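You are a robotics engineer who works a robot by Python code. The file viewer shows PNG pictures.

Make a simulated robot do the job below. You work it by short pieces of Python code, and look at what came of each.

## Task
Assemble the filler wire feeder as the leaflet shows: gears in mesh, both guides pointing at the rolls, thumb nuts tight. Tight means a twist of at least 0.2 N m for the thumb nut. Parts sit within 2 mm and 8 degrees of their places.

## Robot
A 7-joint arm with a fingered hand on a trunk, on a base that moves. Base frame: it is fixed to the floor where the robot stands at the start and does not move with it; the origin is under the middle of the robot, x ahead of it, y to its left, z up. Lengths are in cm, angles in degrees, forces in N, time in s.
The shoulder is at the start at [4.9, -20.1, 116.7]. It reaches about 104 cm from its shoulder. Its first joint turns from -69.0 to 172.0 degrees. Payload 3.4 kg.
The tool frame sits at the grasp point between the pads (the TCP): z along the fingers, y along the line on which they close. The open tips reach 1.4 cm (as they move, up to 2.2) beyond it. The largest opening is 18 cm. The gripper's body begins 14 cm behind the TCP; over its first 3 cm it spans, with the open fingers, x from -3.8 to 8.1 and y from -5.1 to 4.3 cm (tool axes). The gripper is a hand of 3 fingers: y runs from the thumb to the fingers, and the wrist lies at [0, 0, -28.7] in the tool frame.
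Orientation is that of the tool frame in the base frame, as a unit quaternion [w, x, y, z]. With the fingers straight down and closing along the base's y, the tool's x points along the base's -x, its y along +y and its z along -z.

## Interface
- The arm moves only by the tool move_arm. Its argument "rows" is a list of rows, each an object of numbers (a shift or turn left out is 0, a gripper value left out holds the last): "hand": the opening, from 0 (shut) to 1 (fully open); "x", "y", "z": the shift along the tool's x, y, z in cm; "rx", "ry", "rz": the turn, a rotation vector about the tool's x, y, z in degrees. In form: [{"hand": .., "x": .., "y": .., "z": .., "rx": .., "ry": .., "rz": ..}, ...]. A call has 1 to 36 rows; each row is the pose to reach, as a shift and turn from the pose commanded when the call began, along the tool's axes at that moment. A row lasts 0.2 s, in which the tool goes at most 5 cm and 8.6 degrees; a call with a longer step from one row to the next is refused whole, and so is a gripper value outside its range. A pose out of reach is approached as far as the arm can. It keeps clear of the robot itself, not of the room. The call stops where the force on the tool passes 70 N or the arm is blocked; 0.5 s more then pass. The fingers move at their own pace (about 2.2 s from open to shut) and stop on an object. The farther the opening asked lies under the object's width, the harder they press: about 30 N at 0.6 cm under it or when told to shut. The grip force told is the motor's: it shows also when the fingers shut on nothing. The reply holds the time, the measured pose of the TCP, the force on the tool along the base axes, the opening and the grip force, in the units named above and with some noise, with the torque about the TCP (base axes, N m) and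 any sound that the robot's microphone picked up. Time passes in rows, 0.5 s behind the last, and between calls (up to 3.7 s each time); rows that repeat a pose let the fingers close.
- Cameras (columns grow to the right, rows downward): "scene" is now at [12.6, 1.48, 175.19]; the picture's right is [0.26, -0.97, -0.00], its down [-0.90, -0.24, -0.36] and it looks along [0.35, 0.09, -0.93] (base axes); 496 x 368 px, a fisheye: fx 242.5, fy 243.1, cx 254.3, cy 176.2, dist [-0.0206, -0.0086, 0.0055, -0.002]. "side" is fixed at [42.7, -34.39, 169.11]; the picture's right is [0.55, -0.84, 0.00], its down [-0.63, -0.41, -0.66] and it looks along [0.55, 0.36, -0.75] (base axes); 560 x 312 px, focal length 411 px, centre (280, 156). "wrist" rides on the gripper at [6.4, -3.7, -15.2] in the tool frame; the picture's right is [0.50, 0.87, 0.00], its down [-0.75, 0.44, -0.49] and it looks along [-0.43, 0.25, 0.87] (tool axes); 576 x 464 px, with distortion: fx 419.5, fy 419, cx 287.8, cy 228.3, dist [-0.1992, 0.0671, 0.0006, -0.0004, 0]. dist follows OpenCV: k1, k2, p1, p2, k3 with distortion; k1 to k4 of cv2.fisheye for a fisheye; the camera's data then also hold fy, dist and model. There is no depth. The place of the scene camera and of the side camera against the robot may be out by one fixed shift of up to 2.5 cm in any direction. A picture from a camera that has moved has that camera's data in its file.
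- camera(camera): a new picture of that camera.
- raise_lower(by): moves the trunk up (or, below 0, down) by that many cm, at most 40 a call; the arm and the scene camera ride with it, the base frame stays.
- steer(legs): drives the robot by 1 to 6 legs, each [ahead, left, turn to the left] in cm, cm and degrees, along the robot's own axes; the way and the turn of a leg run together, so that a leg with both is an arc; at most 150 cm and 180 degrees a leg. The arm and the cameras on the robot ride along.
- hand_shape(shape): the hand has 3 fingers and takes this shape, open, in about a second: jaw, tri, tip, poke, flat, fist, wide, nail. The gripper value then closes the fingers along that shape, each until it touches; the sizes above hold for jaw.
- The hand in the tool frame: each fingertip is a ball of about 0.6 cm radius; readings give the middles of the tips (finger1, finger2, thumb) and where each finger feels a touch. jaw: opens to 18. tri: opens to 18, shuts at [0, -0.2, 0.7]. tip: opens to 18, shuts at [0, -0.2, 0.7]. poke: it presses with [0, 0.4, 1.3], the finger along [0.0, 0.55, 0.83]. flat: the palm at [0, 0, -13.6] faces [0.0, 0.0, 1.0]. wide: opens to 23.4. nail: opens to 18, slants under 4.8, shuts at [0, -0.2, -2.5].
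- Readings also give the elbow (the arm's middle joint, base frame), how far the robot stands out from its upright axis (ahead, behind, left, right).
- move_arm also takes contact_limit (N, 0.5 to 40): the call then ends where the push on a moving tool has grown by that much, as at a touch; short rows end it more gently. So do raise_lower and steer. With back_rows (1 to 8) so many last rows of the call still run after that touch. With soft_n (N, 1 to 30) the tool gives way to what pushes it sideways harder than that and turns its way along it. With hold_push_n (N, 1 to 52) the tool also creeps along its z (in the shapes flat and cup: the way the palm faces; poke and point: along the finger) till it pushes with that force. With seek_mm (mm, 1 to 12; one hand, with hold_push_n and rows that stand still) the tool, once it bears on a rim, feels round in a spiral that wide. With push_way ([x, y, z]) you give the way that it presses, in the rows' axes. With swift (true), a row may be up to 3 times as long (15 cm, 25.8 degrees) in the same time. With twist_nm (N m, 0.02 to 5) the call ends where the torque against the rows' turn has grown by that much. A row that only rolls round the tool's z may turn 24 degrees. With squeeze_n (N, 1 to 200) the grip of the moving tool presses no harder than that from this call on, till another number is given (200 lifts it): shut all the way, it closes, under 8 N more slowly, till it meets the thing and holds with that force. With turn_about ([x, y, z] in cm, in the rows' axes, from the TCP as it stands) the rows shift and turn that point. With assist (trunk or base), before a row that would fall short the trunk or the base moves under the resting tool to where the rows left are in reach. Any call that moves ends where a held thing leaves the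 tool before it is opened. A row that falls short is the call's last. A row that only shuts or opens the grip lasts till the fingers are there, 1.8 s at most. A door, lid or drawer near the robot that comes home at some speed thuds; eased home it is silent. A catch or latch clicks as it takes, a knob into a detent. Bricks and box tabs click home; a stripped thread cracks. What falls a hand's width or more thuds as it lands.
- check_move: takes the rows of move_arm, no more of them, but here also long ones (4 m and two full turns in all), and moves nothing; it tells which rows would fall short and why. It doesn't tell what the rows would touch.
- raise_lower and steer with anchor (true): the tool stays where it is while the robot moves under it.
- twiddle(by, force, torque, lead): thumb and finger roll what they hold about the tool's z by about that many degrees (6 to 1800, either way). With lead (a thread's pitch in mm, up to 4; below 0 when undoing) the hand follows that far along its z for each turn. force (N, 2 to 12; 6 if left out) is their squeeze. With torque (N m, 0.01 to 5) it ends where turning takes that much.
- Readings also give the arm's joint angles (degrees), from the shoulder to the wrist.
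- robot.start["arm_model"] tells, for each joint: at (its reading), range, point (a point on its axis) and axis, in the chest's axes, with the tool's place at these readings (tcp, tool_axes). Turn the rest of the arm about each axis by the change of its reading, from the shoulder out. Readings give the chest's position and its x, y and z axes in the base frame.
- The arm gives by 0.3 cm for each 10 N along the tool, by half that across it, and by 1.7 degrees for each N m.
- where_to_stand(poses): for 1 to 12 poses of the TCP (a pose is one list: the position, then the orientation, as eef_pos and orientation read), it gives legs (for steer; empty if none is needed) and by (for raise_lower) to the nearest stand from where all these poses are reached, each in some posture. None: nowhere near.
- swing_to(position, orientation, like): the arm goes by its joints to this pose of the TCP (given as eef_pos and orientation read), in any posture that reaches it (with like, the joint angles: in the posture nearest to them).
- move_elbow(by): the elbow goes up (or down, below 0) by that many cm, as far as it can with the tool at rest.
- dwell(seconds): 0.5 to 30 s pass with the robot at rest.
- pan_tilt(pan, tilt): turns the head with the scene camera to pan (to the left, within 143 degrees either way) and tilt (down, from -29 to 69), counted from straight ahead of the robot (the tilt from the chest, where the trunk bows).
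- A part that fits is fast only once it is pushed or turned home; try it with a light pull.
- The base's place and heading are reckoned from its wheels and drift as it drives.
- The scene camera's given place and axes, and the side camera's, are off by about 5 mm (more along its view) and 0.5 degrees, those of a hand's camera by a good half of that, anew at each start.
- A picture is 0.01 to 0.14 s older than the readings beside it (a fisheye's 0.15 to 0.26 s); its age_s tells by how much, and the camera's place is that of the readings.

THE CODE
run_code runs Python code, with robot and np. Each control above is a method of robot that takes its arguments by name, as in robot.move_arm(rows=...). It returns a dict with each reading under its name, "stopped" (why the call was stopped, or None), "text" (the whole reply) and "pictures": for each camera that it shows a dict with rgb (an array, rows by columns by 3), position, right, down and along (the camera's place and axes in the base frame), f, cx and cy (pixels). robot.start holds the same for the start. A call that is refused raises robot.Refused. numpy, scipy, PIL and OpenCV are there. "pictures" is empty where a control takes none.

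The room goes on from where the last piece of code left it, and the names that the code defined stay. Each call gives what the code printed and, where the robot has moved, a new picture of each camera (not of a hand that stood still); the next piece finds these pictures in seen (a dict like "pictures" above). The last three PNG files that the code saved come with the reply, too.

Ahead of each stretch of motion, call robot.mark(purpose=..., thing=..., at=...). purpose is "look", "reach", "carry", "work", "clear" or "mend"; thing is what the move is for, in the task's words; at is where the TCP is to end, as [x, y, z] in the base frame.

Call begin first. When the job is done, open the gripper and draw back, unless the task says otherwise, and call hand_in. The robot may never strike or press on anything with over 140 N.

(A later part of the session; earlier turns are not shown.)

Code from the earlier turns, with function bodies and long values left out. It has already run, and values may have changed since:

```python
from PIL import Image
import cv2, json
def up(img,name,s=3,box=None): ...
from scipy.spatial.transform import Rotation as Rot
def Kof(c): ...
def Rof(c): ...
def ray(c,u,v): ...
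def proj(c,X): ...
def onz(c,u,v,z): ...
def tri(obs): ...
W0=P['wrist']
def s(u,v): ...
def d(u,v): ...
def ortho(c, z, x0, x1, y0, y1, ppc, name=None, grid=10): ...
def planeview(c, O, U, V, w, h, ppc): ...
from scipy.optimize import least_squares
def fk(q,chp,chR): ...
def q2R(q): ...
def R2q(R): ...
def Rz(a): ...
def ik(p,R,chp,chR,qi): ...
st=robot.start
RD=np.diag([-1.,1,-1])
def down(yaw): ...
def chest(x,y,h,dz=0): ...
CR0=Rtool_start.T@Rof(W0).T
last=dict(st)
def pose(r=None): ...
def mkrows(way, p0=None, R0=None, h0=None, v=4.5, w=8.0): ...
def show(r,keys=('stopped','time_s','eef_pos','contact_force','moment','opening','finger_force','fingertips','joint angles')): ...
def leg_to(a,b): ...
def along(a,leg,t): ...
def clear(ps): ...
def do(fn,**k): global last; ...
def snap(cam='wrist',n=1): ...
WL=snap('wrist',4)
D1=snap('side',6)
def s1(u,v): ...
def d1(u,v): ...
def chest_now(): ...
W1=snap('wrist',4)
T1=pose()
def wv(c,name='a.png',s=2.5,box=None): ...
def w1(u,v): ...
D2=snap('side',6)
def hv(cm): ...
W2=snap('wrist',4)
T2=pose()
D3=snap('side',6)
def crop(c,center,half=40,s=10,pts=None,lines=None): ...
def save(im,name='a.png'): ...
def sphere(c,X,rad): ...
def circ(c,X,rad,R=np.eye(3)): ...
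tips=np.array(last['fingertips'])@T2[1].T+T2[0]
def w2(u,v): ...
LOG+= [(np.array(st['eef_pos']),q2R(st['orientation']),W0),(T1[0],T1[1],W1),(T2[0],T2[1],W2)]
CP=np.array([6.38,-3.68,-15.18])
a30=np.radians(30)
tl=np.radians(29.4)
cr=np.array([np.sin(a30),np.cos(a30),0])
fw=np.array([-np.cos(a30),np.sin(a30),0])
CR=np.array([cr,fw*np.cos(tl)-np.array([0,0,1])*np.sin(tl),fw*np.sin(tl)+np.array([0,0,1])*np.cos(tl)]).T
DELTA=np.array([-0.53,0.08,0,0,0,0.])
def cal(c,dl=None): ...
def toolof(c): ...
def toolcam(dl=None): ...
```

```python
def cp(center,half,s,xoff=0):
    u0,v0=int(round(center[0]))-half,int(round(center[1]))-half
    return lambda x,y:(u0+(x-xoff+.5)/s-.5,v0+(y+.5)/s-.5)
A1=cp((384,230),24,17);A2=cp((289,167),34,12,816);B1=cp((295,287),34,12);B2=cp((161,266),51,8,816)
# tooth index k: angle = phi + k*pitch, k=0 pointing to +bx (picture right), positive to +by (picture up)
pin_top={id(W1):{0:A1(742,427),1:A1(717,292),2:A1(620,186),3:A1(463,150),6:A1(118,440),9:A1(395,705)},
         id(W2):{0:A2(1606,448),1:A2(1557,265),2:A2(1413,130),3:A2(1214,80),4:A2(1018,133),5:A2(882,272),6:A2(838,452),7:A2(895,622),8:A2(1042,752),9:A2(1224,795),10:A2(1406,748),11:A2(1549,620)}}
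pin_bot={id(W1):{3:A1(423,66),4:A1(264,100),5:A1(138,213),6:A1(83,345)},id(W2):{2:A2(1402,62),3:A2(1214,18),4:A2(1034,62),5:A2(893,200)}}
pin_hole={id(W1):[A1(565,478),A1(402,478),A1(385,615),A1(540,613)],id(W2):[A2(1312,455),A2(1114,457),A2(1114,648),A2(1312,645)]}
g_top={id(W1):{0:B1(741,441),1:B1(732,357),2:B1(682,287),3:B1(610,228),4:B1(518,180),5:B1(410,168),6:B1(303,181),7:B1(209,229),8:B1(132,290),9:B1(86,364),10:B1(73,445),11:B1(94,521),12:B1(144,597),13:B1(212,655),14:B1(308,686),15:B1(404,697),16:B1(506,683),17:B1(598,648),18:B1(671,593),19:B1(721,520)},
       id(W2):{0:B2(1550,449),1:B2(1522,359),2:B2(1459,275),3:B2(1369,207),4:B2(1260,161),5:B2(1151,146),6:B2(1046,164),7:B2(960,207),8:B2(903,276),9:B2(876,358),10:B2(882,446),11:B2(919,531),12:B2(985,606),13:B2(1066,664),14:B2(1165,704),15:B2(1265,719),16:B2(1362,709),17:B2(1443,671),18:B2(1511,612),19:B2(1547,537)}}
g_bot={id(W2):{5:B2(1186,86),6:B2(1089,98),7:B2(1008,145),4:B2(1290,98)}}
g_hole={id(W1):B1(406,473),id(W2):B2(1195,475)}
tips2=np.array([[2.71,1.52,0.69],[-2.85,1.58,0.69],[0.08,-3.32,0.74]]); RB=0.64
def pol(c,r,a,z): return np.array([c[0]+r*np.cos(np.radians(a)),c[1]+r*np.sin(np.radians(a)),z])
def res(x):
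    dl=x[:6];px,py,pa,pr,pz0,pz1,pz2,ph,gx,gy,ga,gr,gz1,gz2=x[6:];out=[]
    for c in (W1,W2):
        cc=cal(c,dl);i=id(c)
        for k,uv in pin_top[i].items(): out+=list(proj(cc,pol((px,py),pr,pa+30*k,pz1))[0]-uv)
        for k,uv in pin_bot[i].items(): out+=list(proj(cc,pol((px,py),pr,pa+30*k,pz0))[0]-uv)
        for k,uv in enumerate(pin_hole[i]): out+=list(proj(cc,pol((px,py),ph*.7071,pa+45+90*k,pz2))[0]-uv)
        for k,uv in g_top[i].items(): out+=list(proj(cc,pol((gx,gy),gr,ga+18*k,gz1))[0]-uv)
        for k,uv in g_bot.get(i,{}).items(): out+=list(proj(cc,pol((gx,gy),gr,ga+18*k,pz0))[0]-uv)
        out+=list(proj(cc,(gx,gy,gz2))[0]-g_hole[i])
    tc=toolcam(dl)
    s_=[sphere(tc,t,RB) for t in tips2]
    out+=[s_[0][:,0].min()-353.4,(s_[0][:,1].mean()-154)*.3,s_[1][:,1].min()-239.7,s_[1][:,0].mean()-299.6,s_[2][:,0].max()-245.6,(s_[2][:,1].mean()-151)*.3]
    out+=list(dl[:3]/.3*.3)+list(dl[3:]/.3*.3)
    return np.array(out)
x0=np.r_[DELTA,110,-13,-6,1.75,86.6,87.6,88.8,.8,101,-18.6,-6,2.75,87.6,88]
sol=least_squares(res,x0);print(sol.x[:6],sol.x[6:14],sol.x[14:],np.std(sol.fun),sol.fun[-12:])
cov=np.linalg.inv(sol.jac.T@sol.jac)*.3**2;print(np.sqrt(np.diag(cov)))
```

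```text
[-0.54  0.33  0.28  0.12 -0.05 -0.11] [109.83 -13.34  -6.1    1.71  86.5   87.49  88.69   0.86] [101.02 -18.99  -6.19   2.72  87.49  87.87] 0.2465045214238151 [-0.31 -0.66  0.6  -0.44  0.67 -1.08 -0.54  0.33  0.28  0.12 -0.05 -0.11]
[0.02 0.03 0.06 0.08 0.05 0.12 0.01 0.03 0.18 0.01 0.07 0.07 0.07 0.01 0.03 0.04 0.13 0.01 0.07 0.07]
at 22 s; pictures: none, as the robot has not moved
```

```python
DELTA=sol.x[:6].copy(); TC=toolcam()
VIEWS={'W1':W1,'W2':W2}
def meas(n=1):
    c=snap('wrist',n); return c,toolof(c)
def yawof(R): 
    M=R@RD.T; return float(np.degrees(np.arctan2(M[1,0]-M[0,1],M[0,0]+M[1,1])))
def rep(r=None,n=3):
    c,(p,R)=meas(n); r=r or last
    if 'eef_pos' in r: LOG.append((np.array(r['eef_pos']),q2R(r['orientation']),c))
    print('stop',r.get('stopped'),'| t',r.get('time_s'),'| tcp',p,'yaw %.2f'%yawof(R),'tilt',np.degrees(R[:2,2]),'| F',r.get('contact_force'),'M',r.get('moment'),'| open',r.get('opening'),'grip',r.get('finger_force'),r.get('fingertips'))
    ex=[l for l in r['text'].split('\n') if not any(l.startswith(k) for k in ('time_s','eef_pos','orientation','contact_force','moment','opening','finger_force','shape','fingertips','joint angles','elbow','trunk travel','robot x','stands out','chest ','head pan','stops so far'))]
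    if ex: print('   ',ex)
    return c
def go(way,v=4.5,w=8.0,extra=0,**k):
    c,(p,R)=meas(1)
    rows=mkrows(way,p,R,v=v,w=w); rows+= [dict(rows[-1]) for _ in range(extra)]
    return do('move_arm',rows=rows,**k)
PIN=np.array([109.83,-13.34]); YP=-111.1
r=go([((*PIN,90.3),down(YP),hv(5.0),1.2),((*PIN,87.92),down(YP),hv(5.0),0.5)],w=5,contact_limit=4)
W3=rep(r); VIEWS['W3']=W3; wv(W3)
```

```text
stop None | t 24.8 | tcp [109.84 -13.3   87.85] yaw -111.10 tilt [0.06 0.03] | F [-0.9, -0.2, 1.4] M [-0.03, -0.05, 0.0] | open 5.05 grip 0.1 [[2.77, 1.61, 0.72], [-2.77, 1.44, 0.66], [0.07, -3.16, 0.77]]
    ['touch: [[2.73, 1.53, 1.48], [-2.79, 1.58, 1.47], -]', "joints allow a turn about the tool's z of: [160.0, -180.0]"]
at 25 s; pictures: scene, wrist, side, a.png
```

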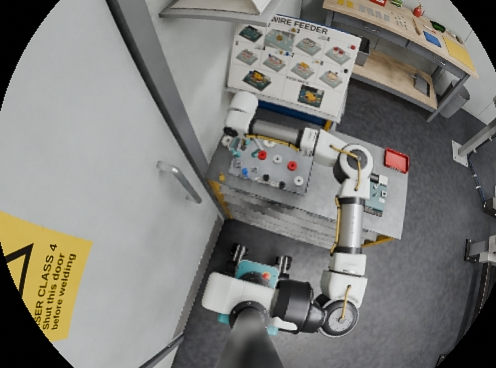

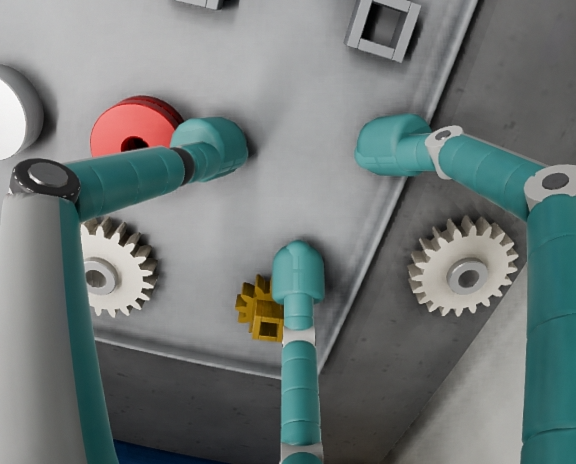

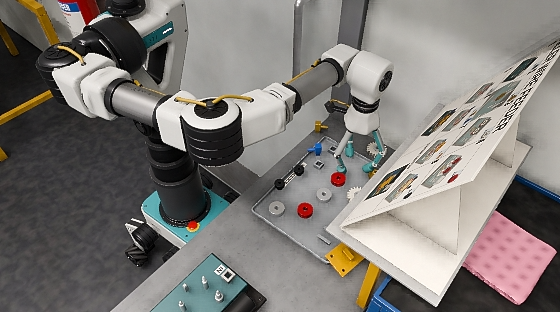

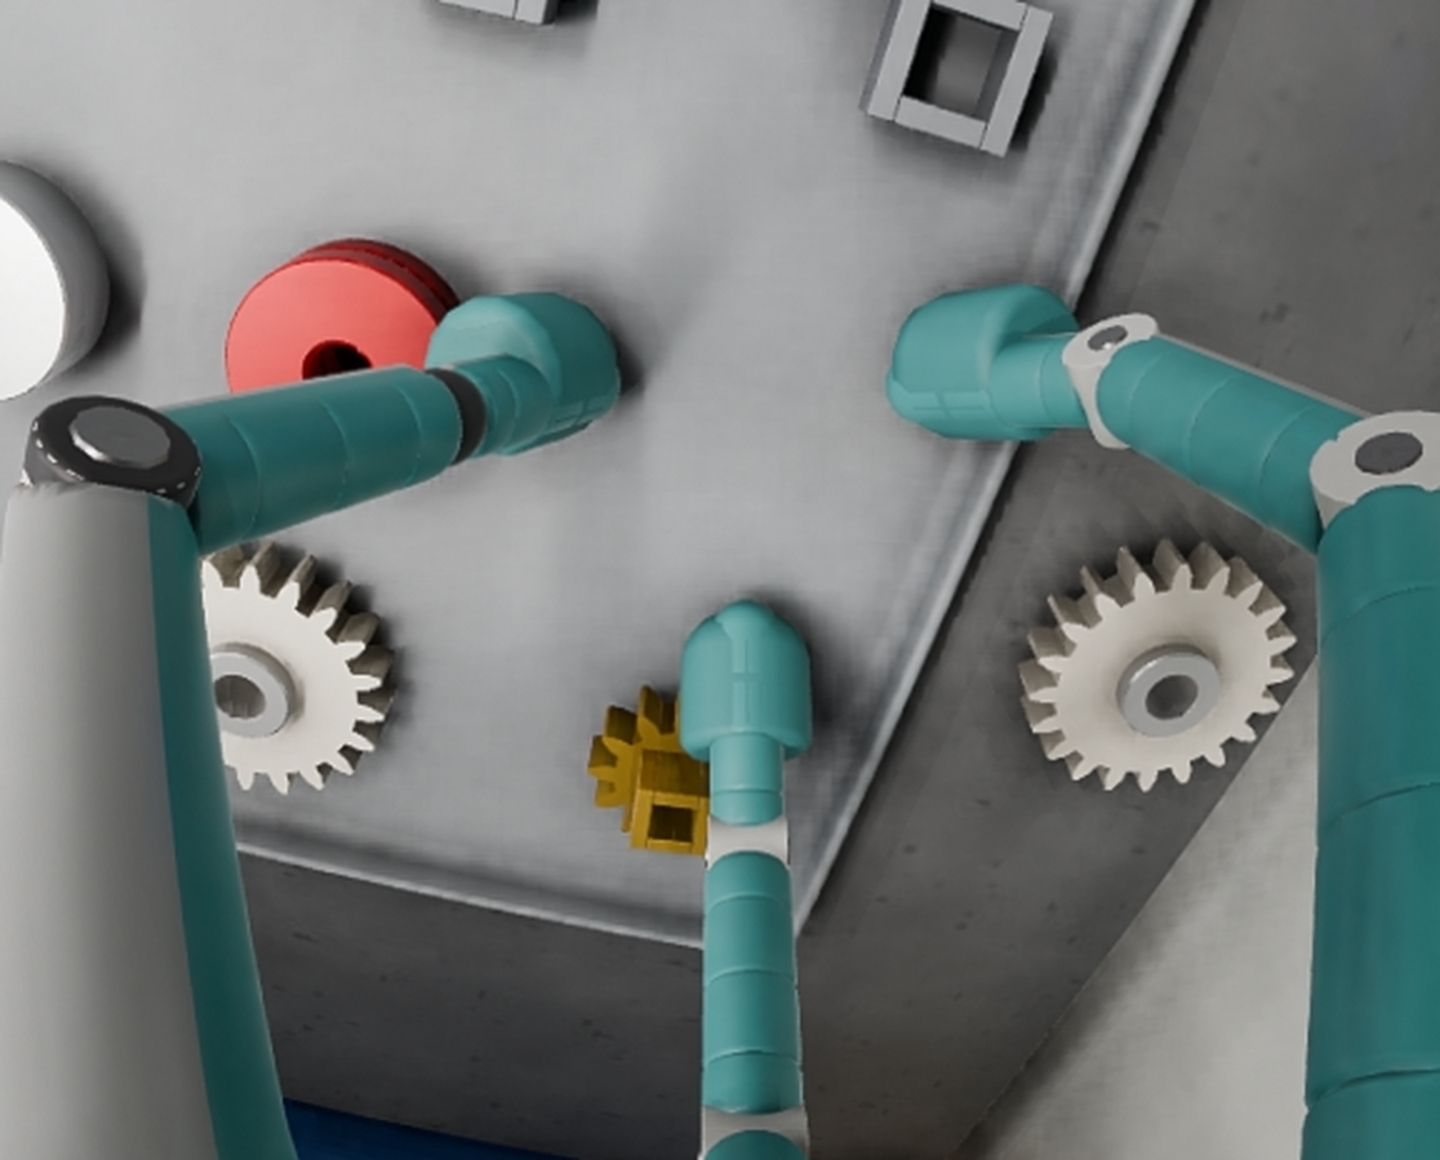

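```python
print(r['text'])
def w3(u,v): return (cal(W3),(u+.5)/2.5-.5,(v+.5)/2.5-.5)
def cw(o): return (cal(o[0]),o[1],o[2])
print('pinion',onz(*w3(669,824),88.69))
print('white1',onz(*w3(1171,697),87.55),tri([cw(w1(1179,626)),cw(w2(1107,516)),w3(1171,697)]))
print('white2',onz(*w3(238,695),87.87),tri([cw(w1(736,729)),cw(w2(391,685)),w3(238,695)]))
print('sock',tri([cw(w1(1013,398)),cw(w2(770,86)),w3(960,67)]))
print('red1',onz(*cw(w1(777,579)),87.9),onz(*w3(336,368),87.9))
D4=snap('side',6); up(D4['rgb'],'b.png',10,(290,110,410,220))
save(crop(W3,(268,310),45,12),'a.png')
```

```text
time_s: 24.8
eef_pos: [109.94, -13.26, 87.9]
orientation: [0.0, 0.825, 0.566, 0.002]
contact_force: [-0.9, -0.2, 1.4]
moment: [-0.03, -0.05, 0.0]
opening: 5.05
finger_force: 0.1
shape: jaw
fingertips: [[2.77, 1.61, 0.72], [-2.77, 1.44, 0.66], [0.07, -3.16, 0.77]]
touch: [[2.73, 1.53, 1.48], [-2.79, 1.58, 1.47], -]
joint angles: [100.5, 0.1, -95.9, 85.6, 95.4, -84.5, 12.3]
elbow: [76.33, 2.47, 119.81]
joints allow a turn about the tool's z of: [160.0, -180.0]
trunk travel left (down, up): [-27.6, 26.7]
robot x, y, heading: [96.24, 44.12, -93.6]
stands out: [64.1, 28.5, 27.0, 26.4]
chest position: [95.91, 40.87, 117.02]
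chest axes: [[-0.0666, -0.9929, -0.0986], [0.9977, -0.0671, 0.0013], [-0.0079, -0.0983, 0.9951]]
head pan, tilt: [14.9, 68.8]
stops so far: 1
pinion [109.36 -19.79  88.69]
white1 [118.37 -16.4   87.55] (array([118.43, -16.49,  87.44]), [0.1, 0.3, 0.3])
white2 [101.12 -18.86  87.87] (array([100.97, -19.02,  87.72]), [0.0, 1.2, 1.6])
sock (array([111.59,  -6.55,  87.44]), [0.2, 1.0, 1.4])
red1 [103.11 -12.37  87.9 ] [103.16 -12.24  87.9 ]
at 25 s; pictures: b.png, a.png
```

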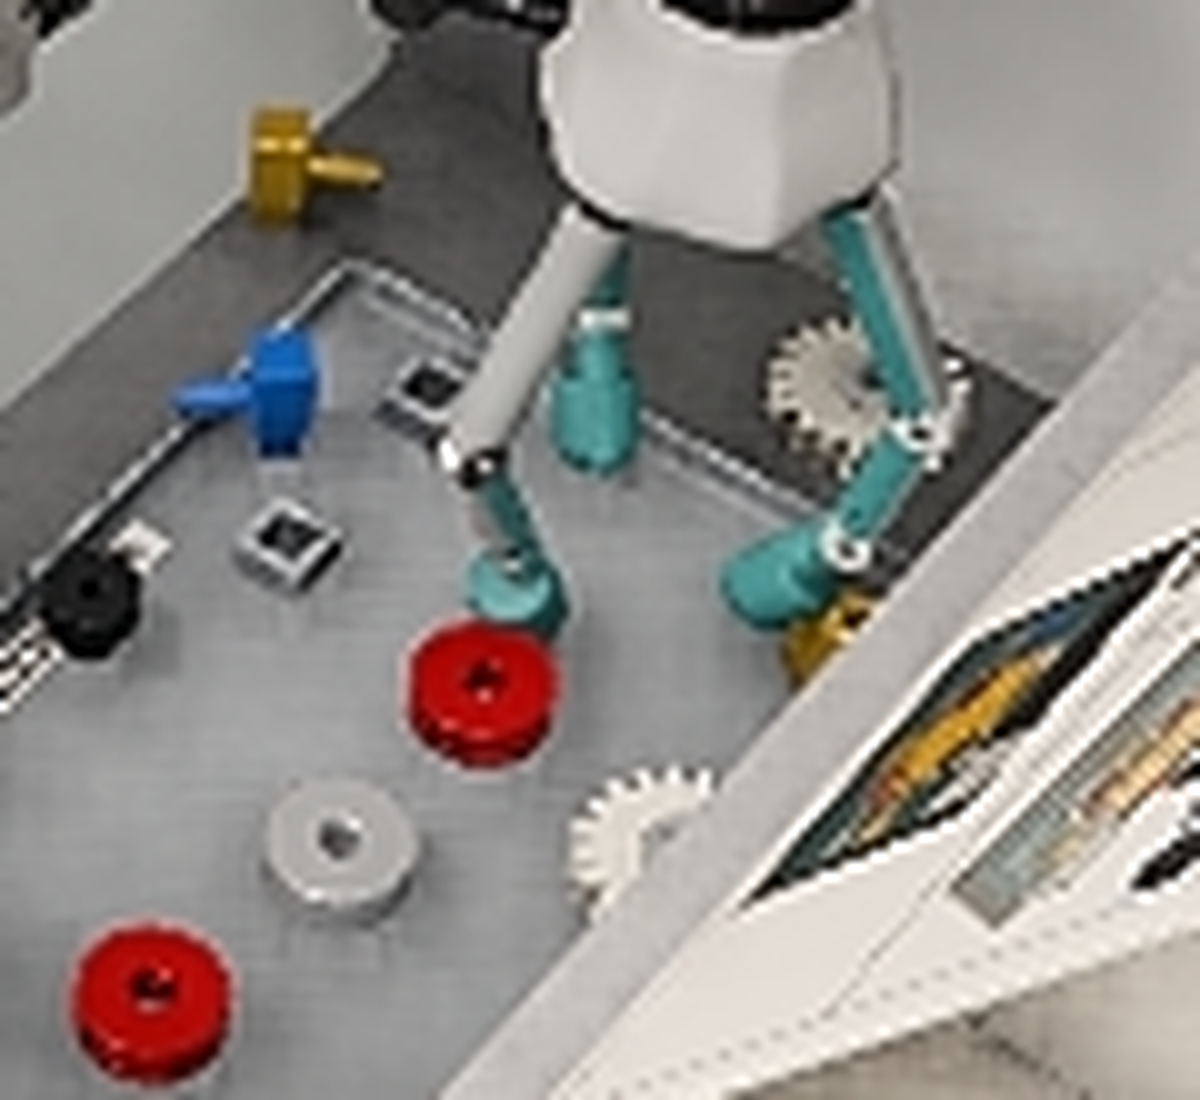

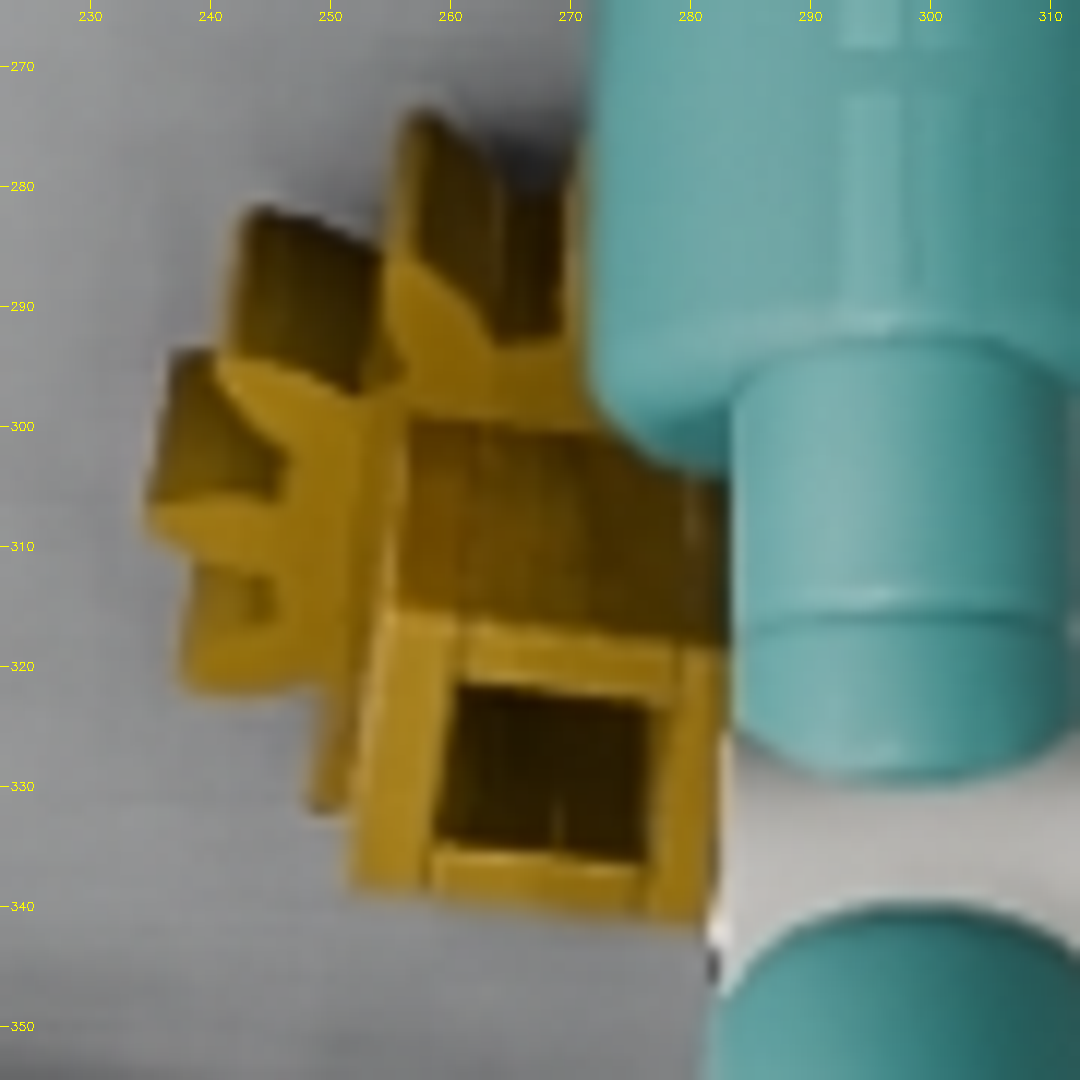

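```python
def d2(u,v): return (D2,235+(u+.5)/9-.5,(v+.5)/9-.5)
def d3(u,v): return (D3,328+(u+.5)/22-.5,125+(v+.5)/22-.5)
def d4(u,v): return (D4,290+(u+.5)/10-.5,110+(v+.5)/10-.5)
feat={'white1':([w1(1179,626),w2(1107,516),(W3,*w3(1171,697)[1:])],d1(1280,383)),
 'pin':([w1(969,595),w2(721,447)],d1(1066,497)),
 'sock':([w1(1013,398),w2(770,86)],d1(882,398)),
 'sock2':([w1(811,396),w2(418,98)],d1(754,530)),
 'red1':([w1(777,579)],d1(930,657)),'red2':([w1(414,557)],d1(633,935)),'grey1':([w1(279,413)],d1(376,926)),'grey2':([w1(595,579)],d1(799,799)),
 'nut1':([w1(427,305)],d1(401,698)),'nut2':([w1(643,335)],d1(576,574)),
 'blue':([w1(930,343)],d1(752,358)),'brass':([w1(1187,172)],d1(747,160)),
 'covh1':([w1(307,809)],d1(869,1359)),'covh2':([w1(317,855)],d1(975,1488))}
p1,R1_=toolof(W1);p2,R2_=toolof(W2)
tips1=np.array([[8.32,4.87,0.64],[-8.3,4.83,0.75],[-0.04,-9.64,0.68]])
known=[(p1+R1_@tips1[0],d2(637,787)),(p2+R2_@tips2[0],d3(548,290)),(p2+R2_@tips2[1],d3(775,612))]
names=list(feat)
def res(x):
    Dc=cal(D1,x[:6]);out=[]
    for i,n in enumerate(names):
        X=x[6+3*i:9+3*i]
        for c,u,v in feat[n][0]: out+=list(proj(cal(c),X)[0]-[u,v])
        out+=list(proj(Dc,X)[0]-feat[n][1][1:])
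    for X,o in known: out+=list((proj(Dc,X)[0]-o[1:])*.5)
    out+=list(x[:3]/3*.3)+list(x[3:6]/1*.3)
    return np.array(out)
x0=np.r_[np.zeros(6),np.concatenate([onz(*cw(feat[n][0][0]),88) for n in names])]
so=least_squares(res,x0);SD=so.x[:6];print(SD,np.std(so.fun),so.fun[-12:])
FP={n:so.x[6+3*i:9+3*i] for i,n in enumerate(names)}
for n in names: print(n,FP[n])
Dc=cal(D1,SD)
save(np.vstack([crop(WL,(170,48),35,10),crop(WL,(440,62),35,10)]),'a.png')
save(np.hstack([crop(D1,(335,228),25,14),crop(D1,(435,112),25,14)]),'b.png')
```

```text
[-1.03  0.78 -2.35 -0.31  0.61  0.59] 0.1332867519598878 [-0.03  0.11  0.12 -0.36  0.15 -0.27 -0.1   0.08 -0.23 -0.09  0.18  0.18]
white1 [118.42 -16.47  87.47]
pin [109.83 -13.34  88.68]
sock [111.57  -6.51  87.48]
sock2 [104.81  -5.8   87.48]
red1 [103.11 -12.42  87.81]
red2 [ 90.38 -10.05  87.86]
grey1 [87.   -4.1  87.79]
grey2 [ 96.69 -11.66  87.87]
nut1 [93.25 -0.97 88.72]
nut2 [99.74 -2.78 88.69]
blue [108.3   -3.46  90.28]
brass [116.25   0.95  89.63]
covh1 [ 82.63 -21.19  88.12]
covh2 [ 81.52 -24.79  87.12]
at 25 s; pictures: a.png, b.png
```

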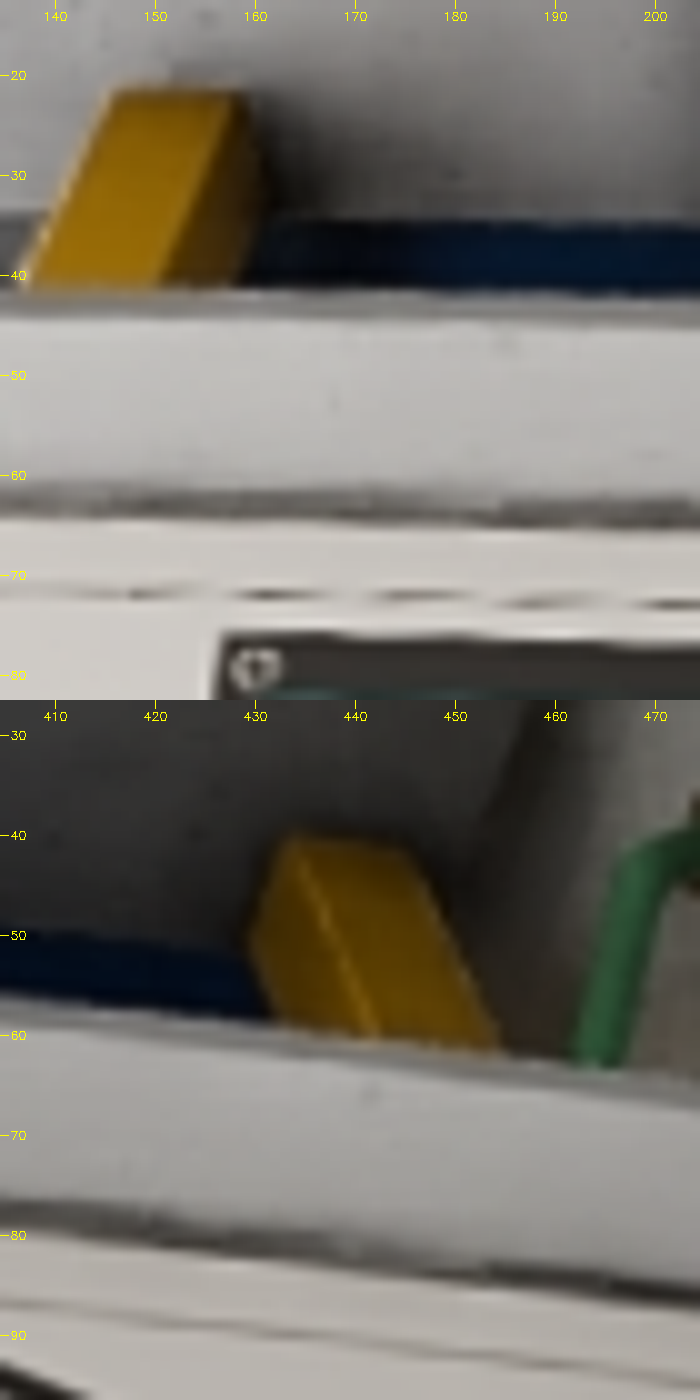

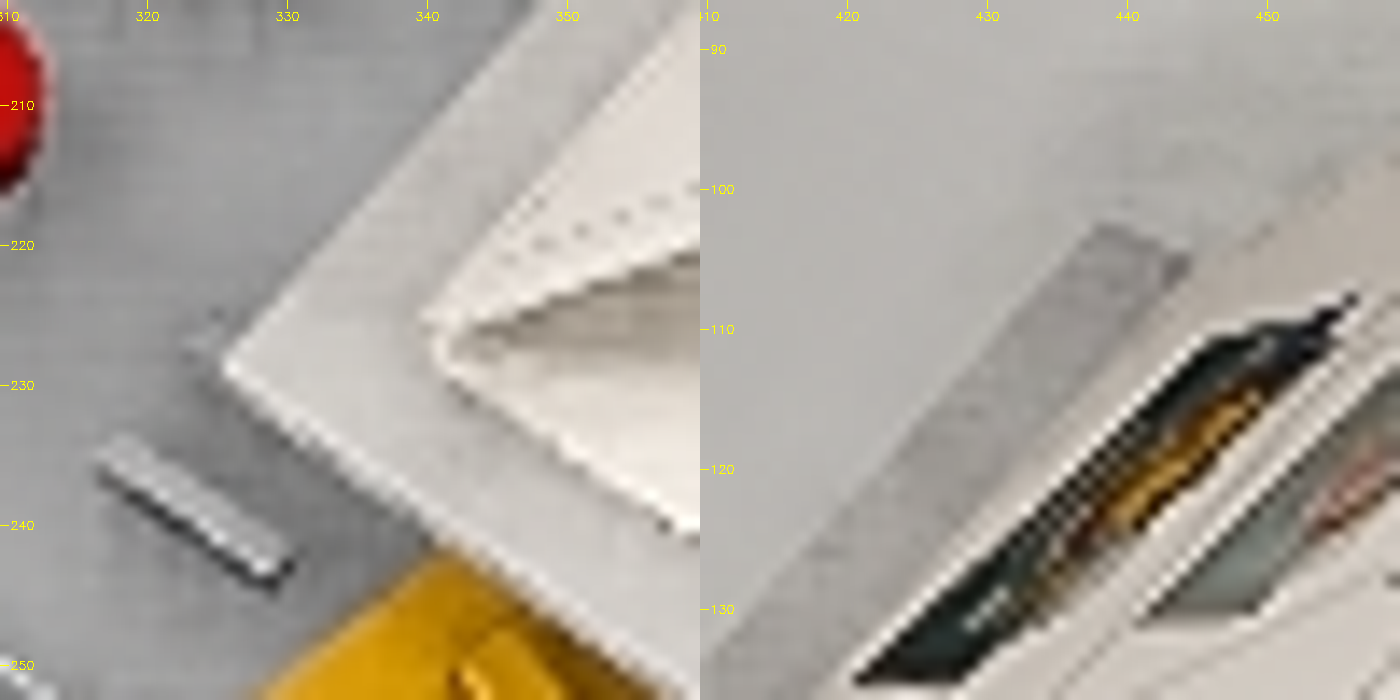

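```python
WLc=cal(WL)
n=np.cross(ray(WLc,170,44.3),ray(WLc,440,62.7))
for uv in [(326.3,227.8),(438.5,102.6)]:
    dd=ray(Dc,*uv); t=((WLc['position']-Dc['position'])@n)/(dd@n); print(Dc['position']+dd*t)
for uv in [(170,44.3),(440,62.7),(170,41.6)]:
    print(onz(WLc,*uv,106.2))
# leaflet plane: lower edge
n=np.cross(ray(WLc,170,64.5),ray(WLc,440,83.0))
for uv in [(339.5,225.5),(444.5,105.5)]:
    dd=ray(Dc,*uv); t=((WLc['position']-Dc['position'])@n)/(dd@n); print(Dc['position']+dd*t)
up(D4['rgb'],'a.png',7,(270,20,450,220))
A3=cp((268,310),45,12)
c3=cal(W3)
hc=np.array([onz(c3,*A3(*p),88.69) for p in [(452,684),(668,703),(647,866),(433,843)]]);print(hc,hc.mean(0))
e=(hc[1]-hc[0])+(hc[2]-hc[3]);print(np.degrees(np.arctan2(e[1],e[0])))
for p in [(145,516),(218,365),(390,262),(183,685)]:
    X=onz(c3,*A3(*p),87.49)-hc.mean(0);print(X,np.hypot(*X[:2]),np.degrees(np.arctan2(X[1],X[0])))
```

```text
[ 77.29 -21.05 106.97]
[120.9  -27.11 106.82]
[ 86.39 -22.77 106.2 ]
[111.02 -26.13 106.2 ]
[ 86.46 -22.5  106.2 ]
[ 78.61 -22.93 107.57]
[119.67 -28.67 107.61]
[[108.98 -19.37  88.69]
 [109.8  -19.34  88.69]
 [109.84 -20.19  88.69]
 [109.01 -20.2   88.69]] [109.41 -19.78  88.69]
1.7107024497551921
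[-1.68  0.   -1.2 ] 1.6750939024482243 179.8982212514372
[-1.46  0.82 -1.2 ] 1.6720441789177156 150.82205254803364
[-0.85  1.42 -1.2 ] 1.6612332462801784 120.95386251327676
[-1.44 -0.87 -1.2 ] 1.6849869449919213 -148.9565863083011
at 25 s; pictures: a.png
```

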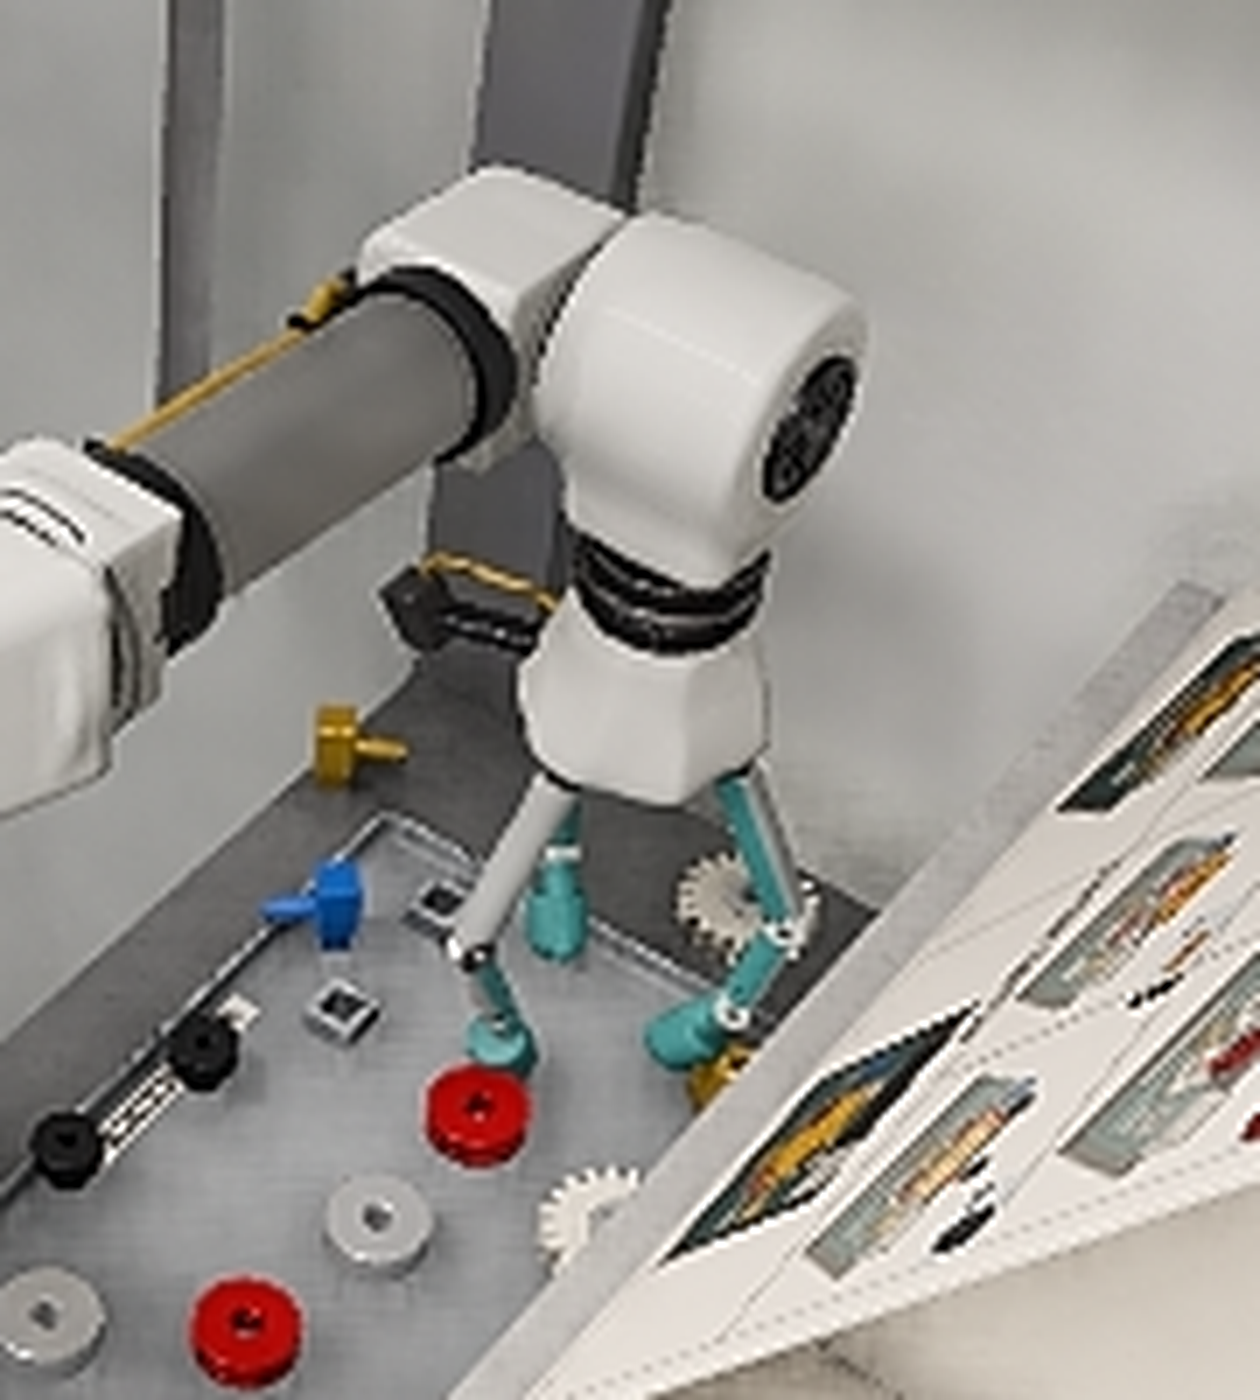

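```python
save(np.hstack([crop(W1,(405,315),18,15),crop(W2,(343,318),27,10),crop(W3,(300,370),45,6)]),'a.png')
# finger1 joints in its radial plane
def inplane(uv,dirn,off=0):
    nrm=np.array([-dirn[1],dirn[0],0]); dd=ray(TC,*uv); t=(off-TC['position']@nrm)/(dd@nrm); X=TC['position']+dd*t
    return X[:2]@dirn[:2],X[2]
f1=np.array([.866,.5])
for nm,uv,off in [('DIP cap',(442.3,134.6),-.7),('PIP cap',(555,180.8),-.9)]:
    print(nm,inplane(uv,f1,off))
```

```text
DIP cap (np.float64(5.3926194433502666), np.float64(-2.535039980433581))
PIP cap (np.float64(6.273872250992459), np.float64(-7.664260178340874))
at 25 s; pictures: a.png
```

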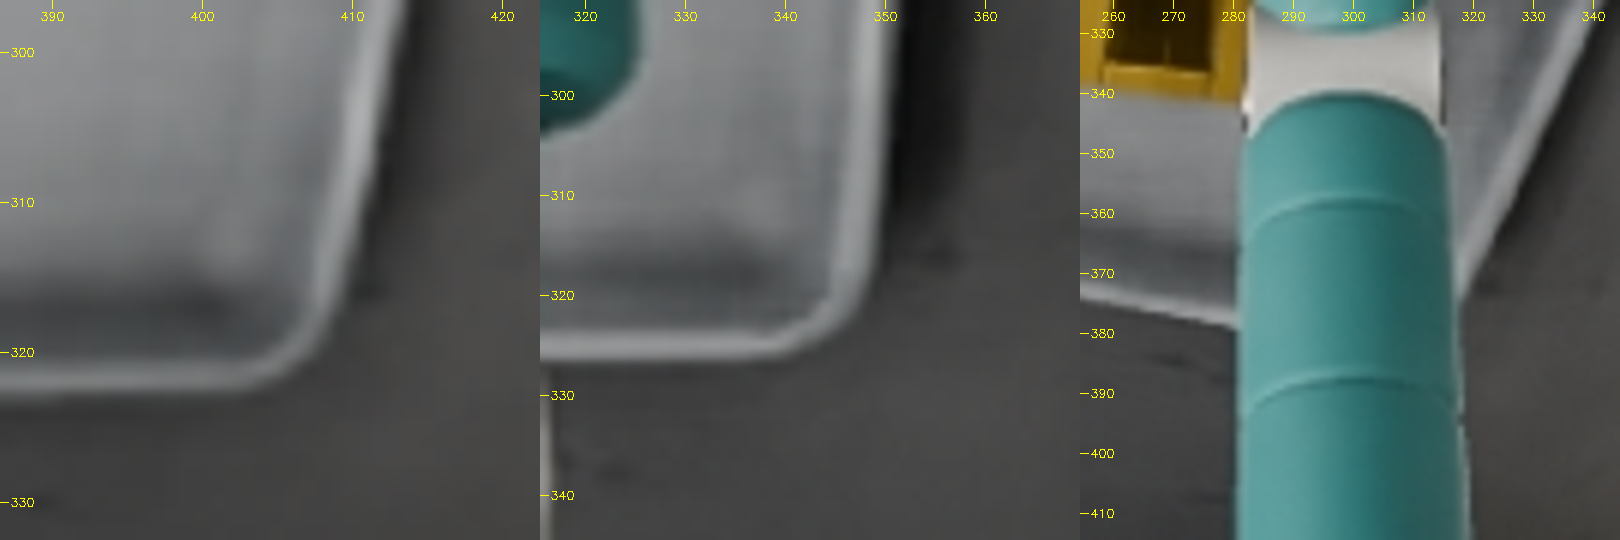

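```python
c1,c2,c3=cal(W1),cal(W2),cal(W3)
print(tri([(c1,406.3,320.3),(c2,343.3,322.6)]))
for z in (87.2,87.5,87.8):
    print(z,'back',onz(c1,390,322.3,z),onz(c2,322,325,z),onz(c3,262,374.3,z),'right',onz(c1,411.5,300,z),onz(c2,349,295,z),onz(c3,331,345,z))
```

```text
(array([112.23, -24.29,  87.75]), [0.0, 0.0])
87.2 back [110.62 -24.85  87.2 ] [110.81 -24.83  87.2 ] [109.62 -24.59  87.2 ] right [112.8  -22.07  87.2 ] [112.74 -22.45  87.2 ] [112.89 -21.78  87.2 ]
87.5 back [110.55 -24.57  87.5 ] [110.81 -24.55  87.5 ] [109.6  -24.25  87.5 ] right [112.71 -21.81  87.5 ] [112.71 -22.21  87.5 ] [112.81 -21.49  87.5 ]
87.8 back [110.48 -24.28  87.8 ] [110.81 -24.28  87.8 ] [109.57 -23.9   87.8 ] right [112.62 -21.55  87.8 ] [112.69 -21.97  87.8 ] [112.72 -21.2   87.8 ]
at 25 s; pictures: none, as the robot has not moved
```

```python
PIN=np.array([109.41,-19.78]); YP=-104.0
robot.mark(purpose='mend',thing='pinion',at=[109.41,-19.78,87.95])
r=go([((109.84,-13.5,90.0),down(-110),None,1.1),((109.75,-14.7,90.9),down(-109),hv(4.3),1),((109.45,-19.1,90.9),down(YP),hv(4.3),1.2),((*PIN,90.0),down(YP),hv(4.3),1),((*PIN,88.0),down(YP),hv(4.3),0.5)],contact_limit=4)
W4=rep(r); VIEWS['W4']=W4; wv(W4)
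```

```text
stop None | t 29.7 | tcp [109.53 -19.97  87.96] yaw -103.91 tilt [ 0.07 -0.34] | F [-0.1, 0.7, 0.8] M [0.0, 0.03, 0.02] | open 4.13 grip 0.1 [[2.44, 1.37, 0.69], [-2.4, 1.27, 0.8], [-0.01, -2.71, 0.71]]
    ["joints allow a turn about the tool's z of: [180.0, -160.0]"]
at 30 s; pictures: scene, wrist, side, a.png
```

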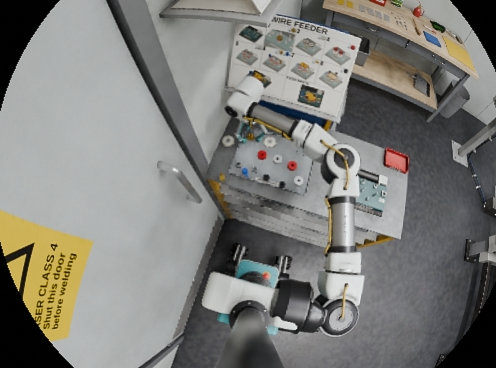

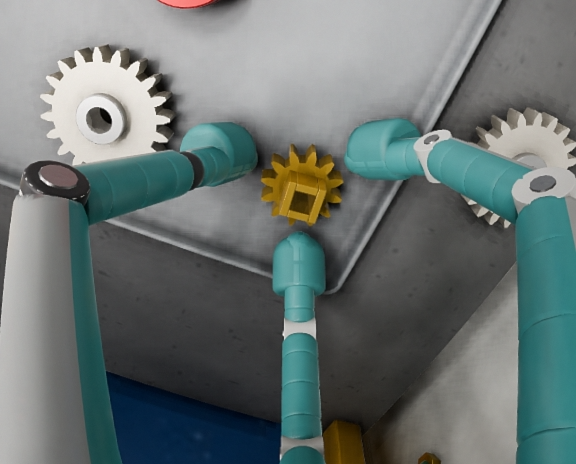

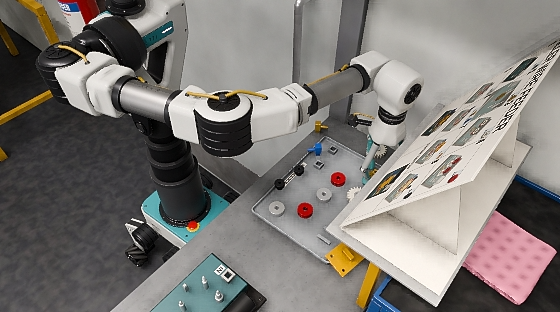

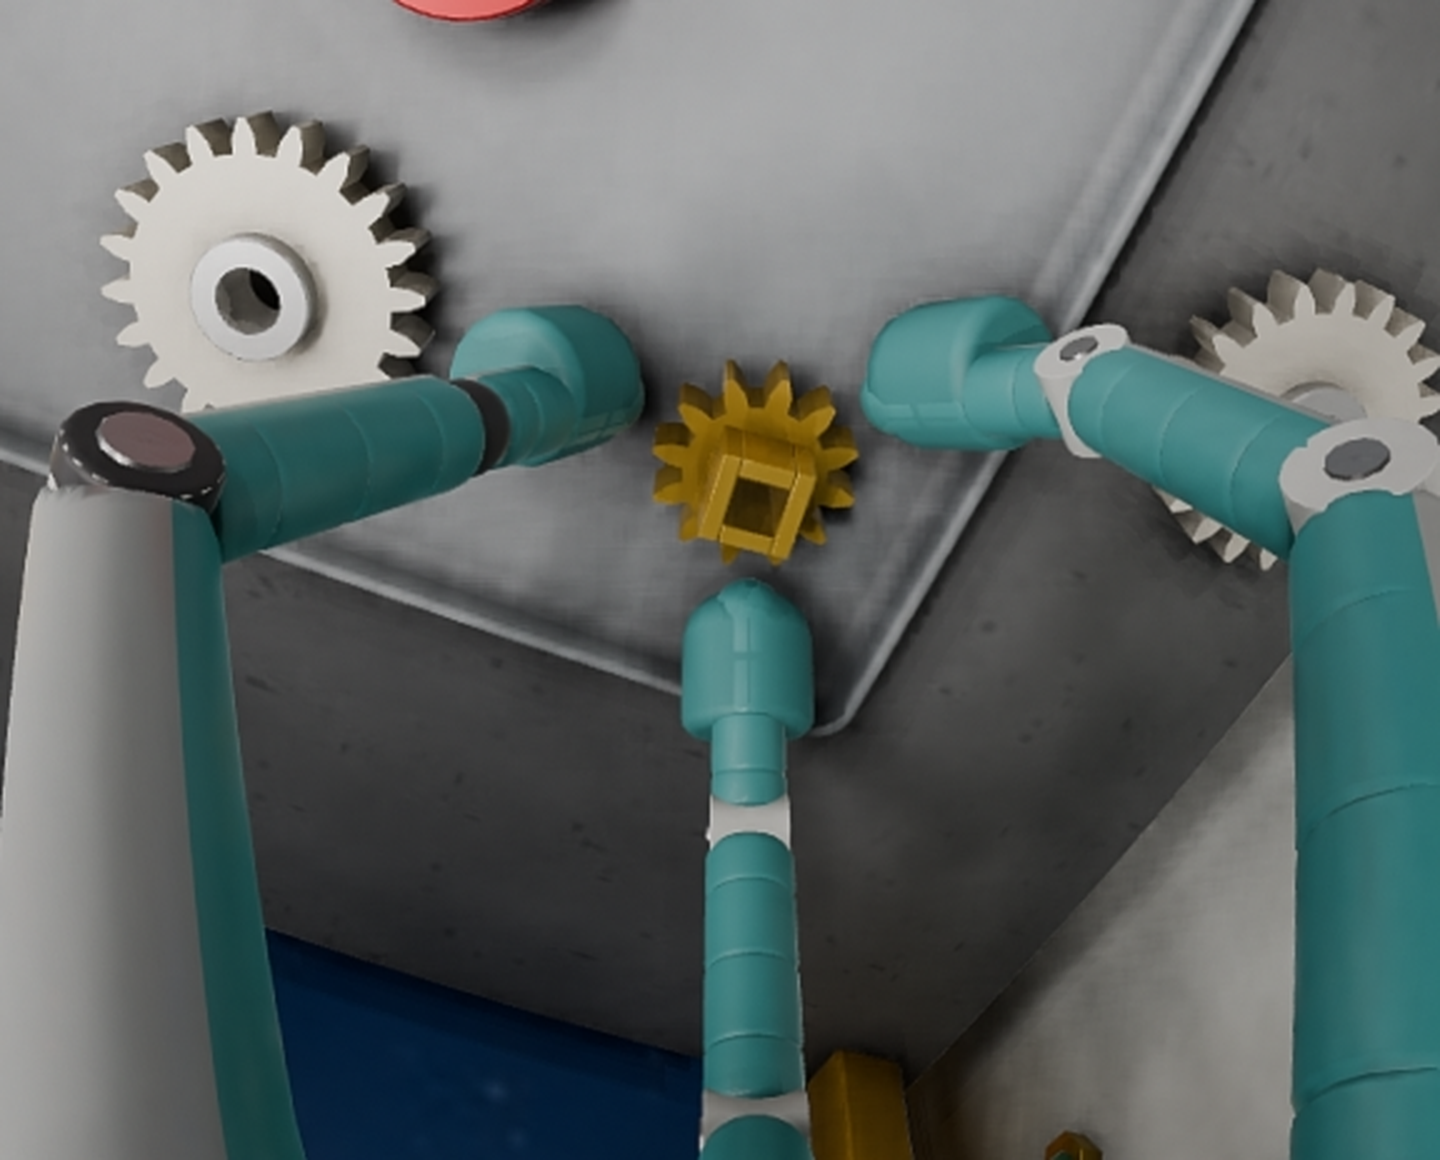

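```python
robot.mark(purpose='reach',thing='pinion',at=[109.5,-19.9,87.95])
r=do('move_arm',rows=[dict(hand=0.0),dict(hand=0.0)],squeeze_n=14)
W5=rep(r); VIEWS['W5']=W5; save(crop(W5,(300,185),75,7))
```

```text
stop None | t 31.3 | tcp [109.51 -19.97  87.94] yaw -103.91 tilt [ 0.05 -0.36] | F [-1.1, -0.4, 0.2] M [0.0, 0.05, 0.01] | open 2.78 grip 10.2 [[1.64, 0.92, 0.71], [-1.65, 0.96, 0.69], [0.01, -1.92, 0.58]]
    ['mean force: [-0.06, 0.08, -0.02]', 'touch: [[1.45, 0.79, 0.65], [-1.41, 0.88, 0.67], [-0.03, -1.64, 0.64]]', "joints allow a turn about the tool's z of: [180.0, -160.0]"]
at 31 s; pictures: scene, wrist, side, a.png
```

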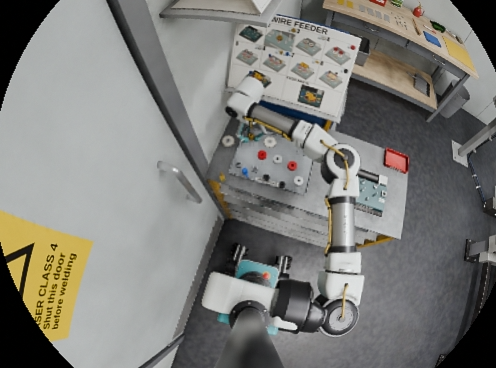

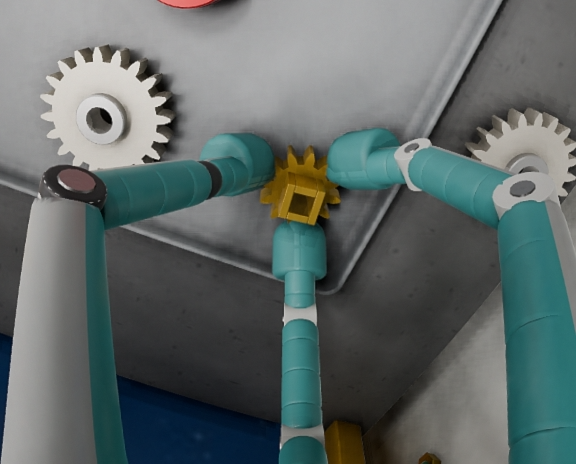

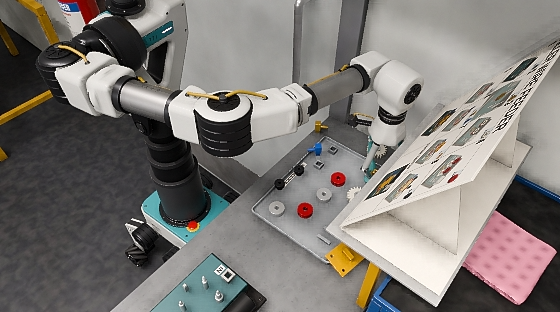

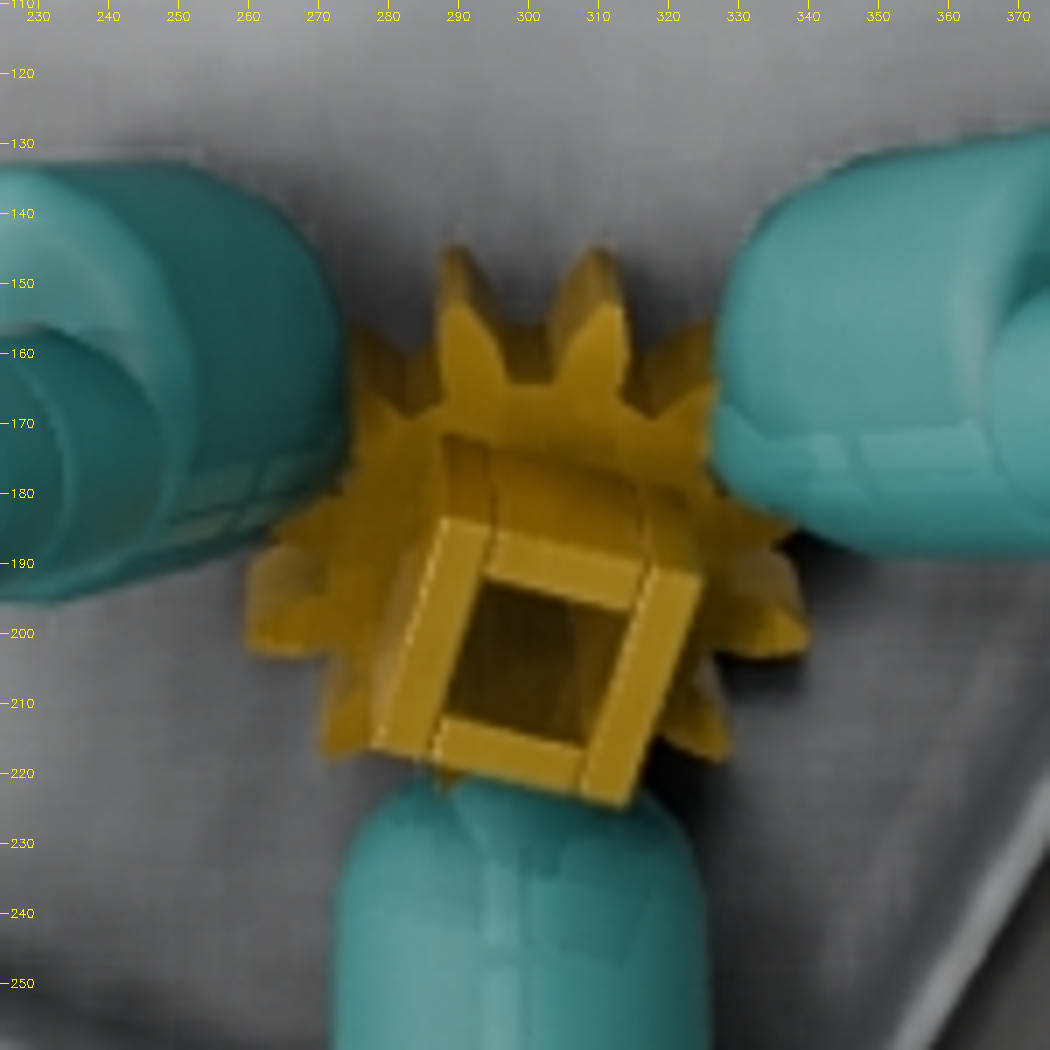

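```python
def dc(u,v): return (Dc,140+(u+.5)/10-.5,240+(v+.5)/10-.5)
print('in',onz(*dc(880,350),90.8),'shaft foot',onz(*dc(466,497),89.8),'FL foot',onz(*dc(668,472),89.8))
robot.mark(purpose='carry',thing='pinion',at=[59.5,0,91.5])
YF=-112.
r=go([((109.5,-19.9,88.8),down(YP),None,.8),((109.4,-19.3,90.6),down(YP),None,1.5),((107,-13,93.5),down(-105),None,2.6),((100,-9.5,98.5),down(-106),None,3.6),((69,-8,101),down(-111),None,4.5),((63.5,-8,101),down(YF),None,2.8)])
W6=rep(r); VIEWS['W6']=W6; wv(W6)
```

```text
in [66.06 -5.71 90.8 ] shaft foot [59.35 -0.19 89.8 ] FL foot [61.96 -3.3  89.8 ]
stop None | t 36.6 | tcp [ 63.38  -8.16 101.13] yaw -111.62 tilt [-0.36  0.06] | F [0.3, -0.2, -0.7] M [0.01, 0.0, 0.0] | open 2.7 grip 14.7 [[1.64, 0.92, 0.71], [-1.53, 0.85, 0.63], [-0.03, -1.81, 0.7]]
    ['touch: [[1.41, 0.7, 0.64], [-1.25, 0.7, 0.64], [0.04, -1.62, 0.57]]', "joints allow a turn about the tool's z of: [190.0, -150.0]"]
at 37 s; pictures: scene, wrist, side, a.png
```

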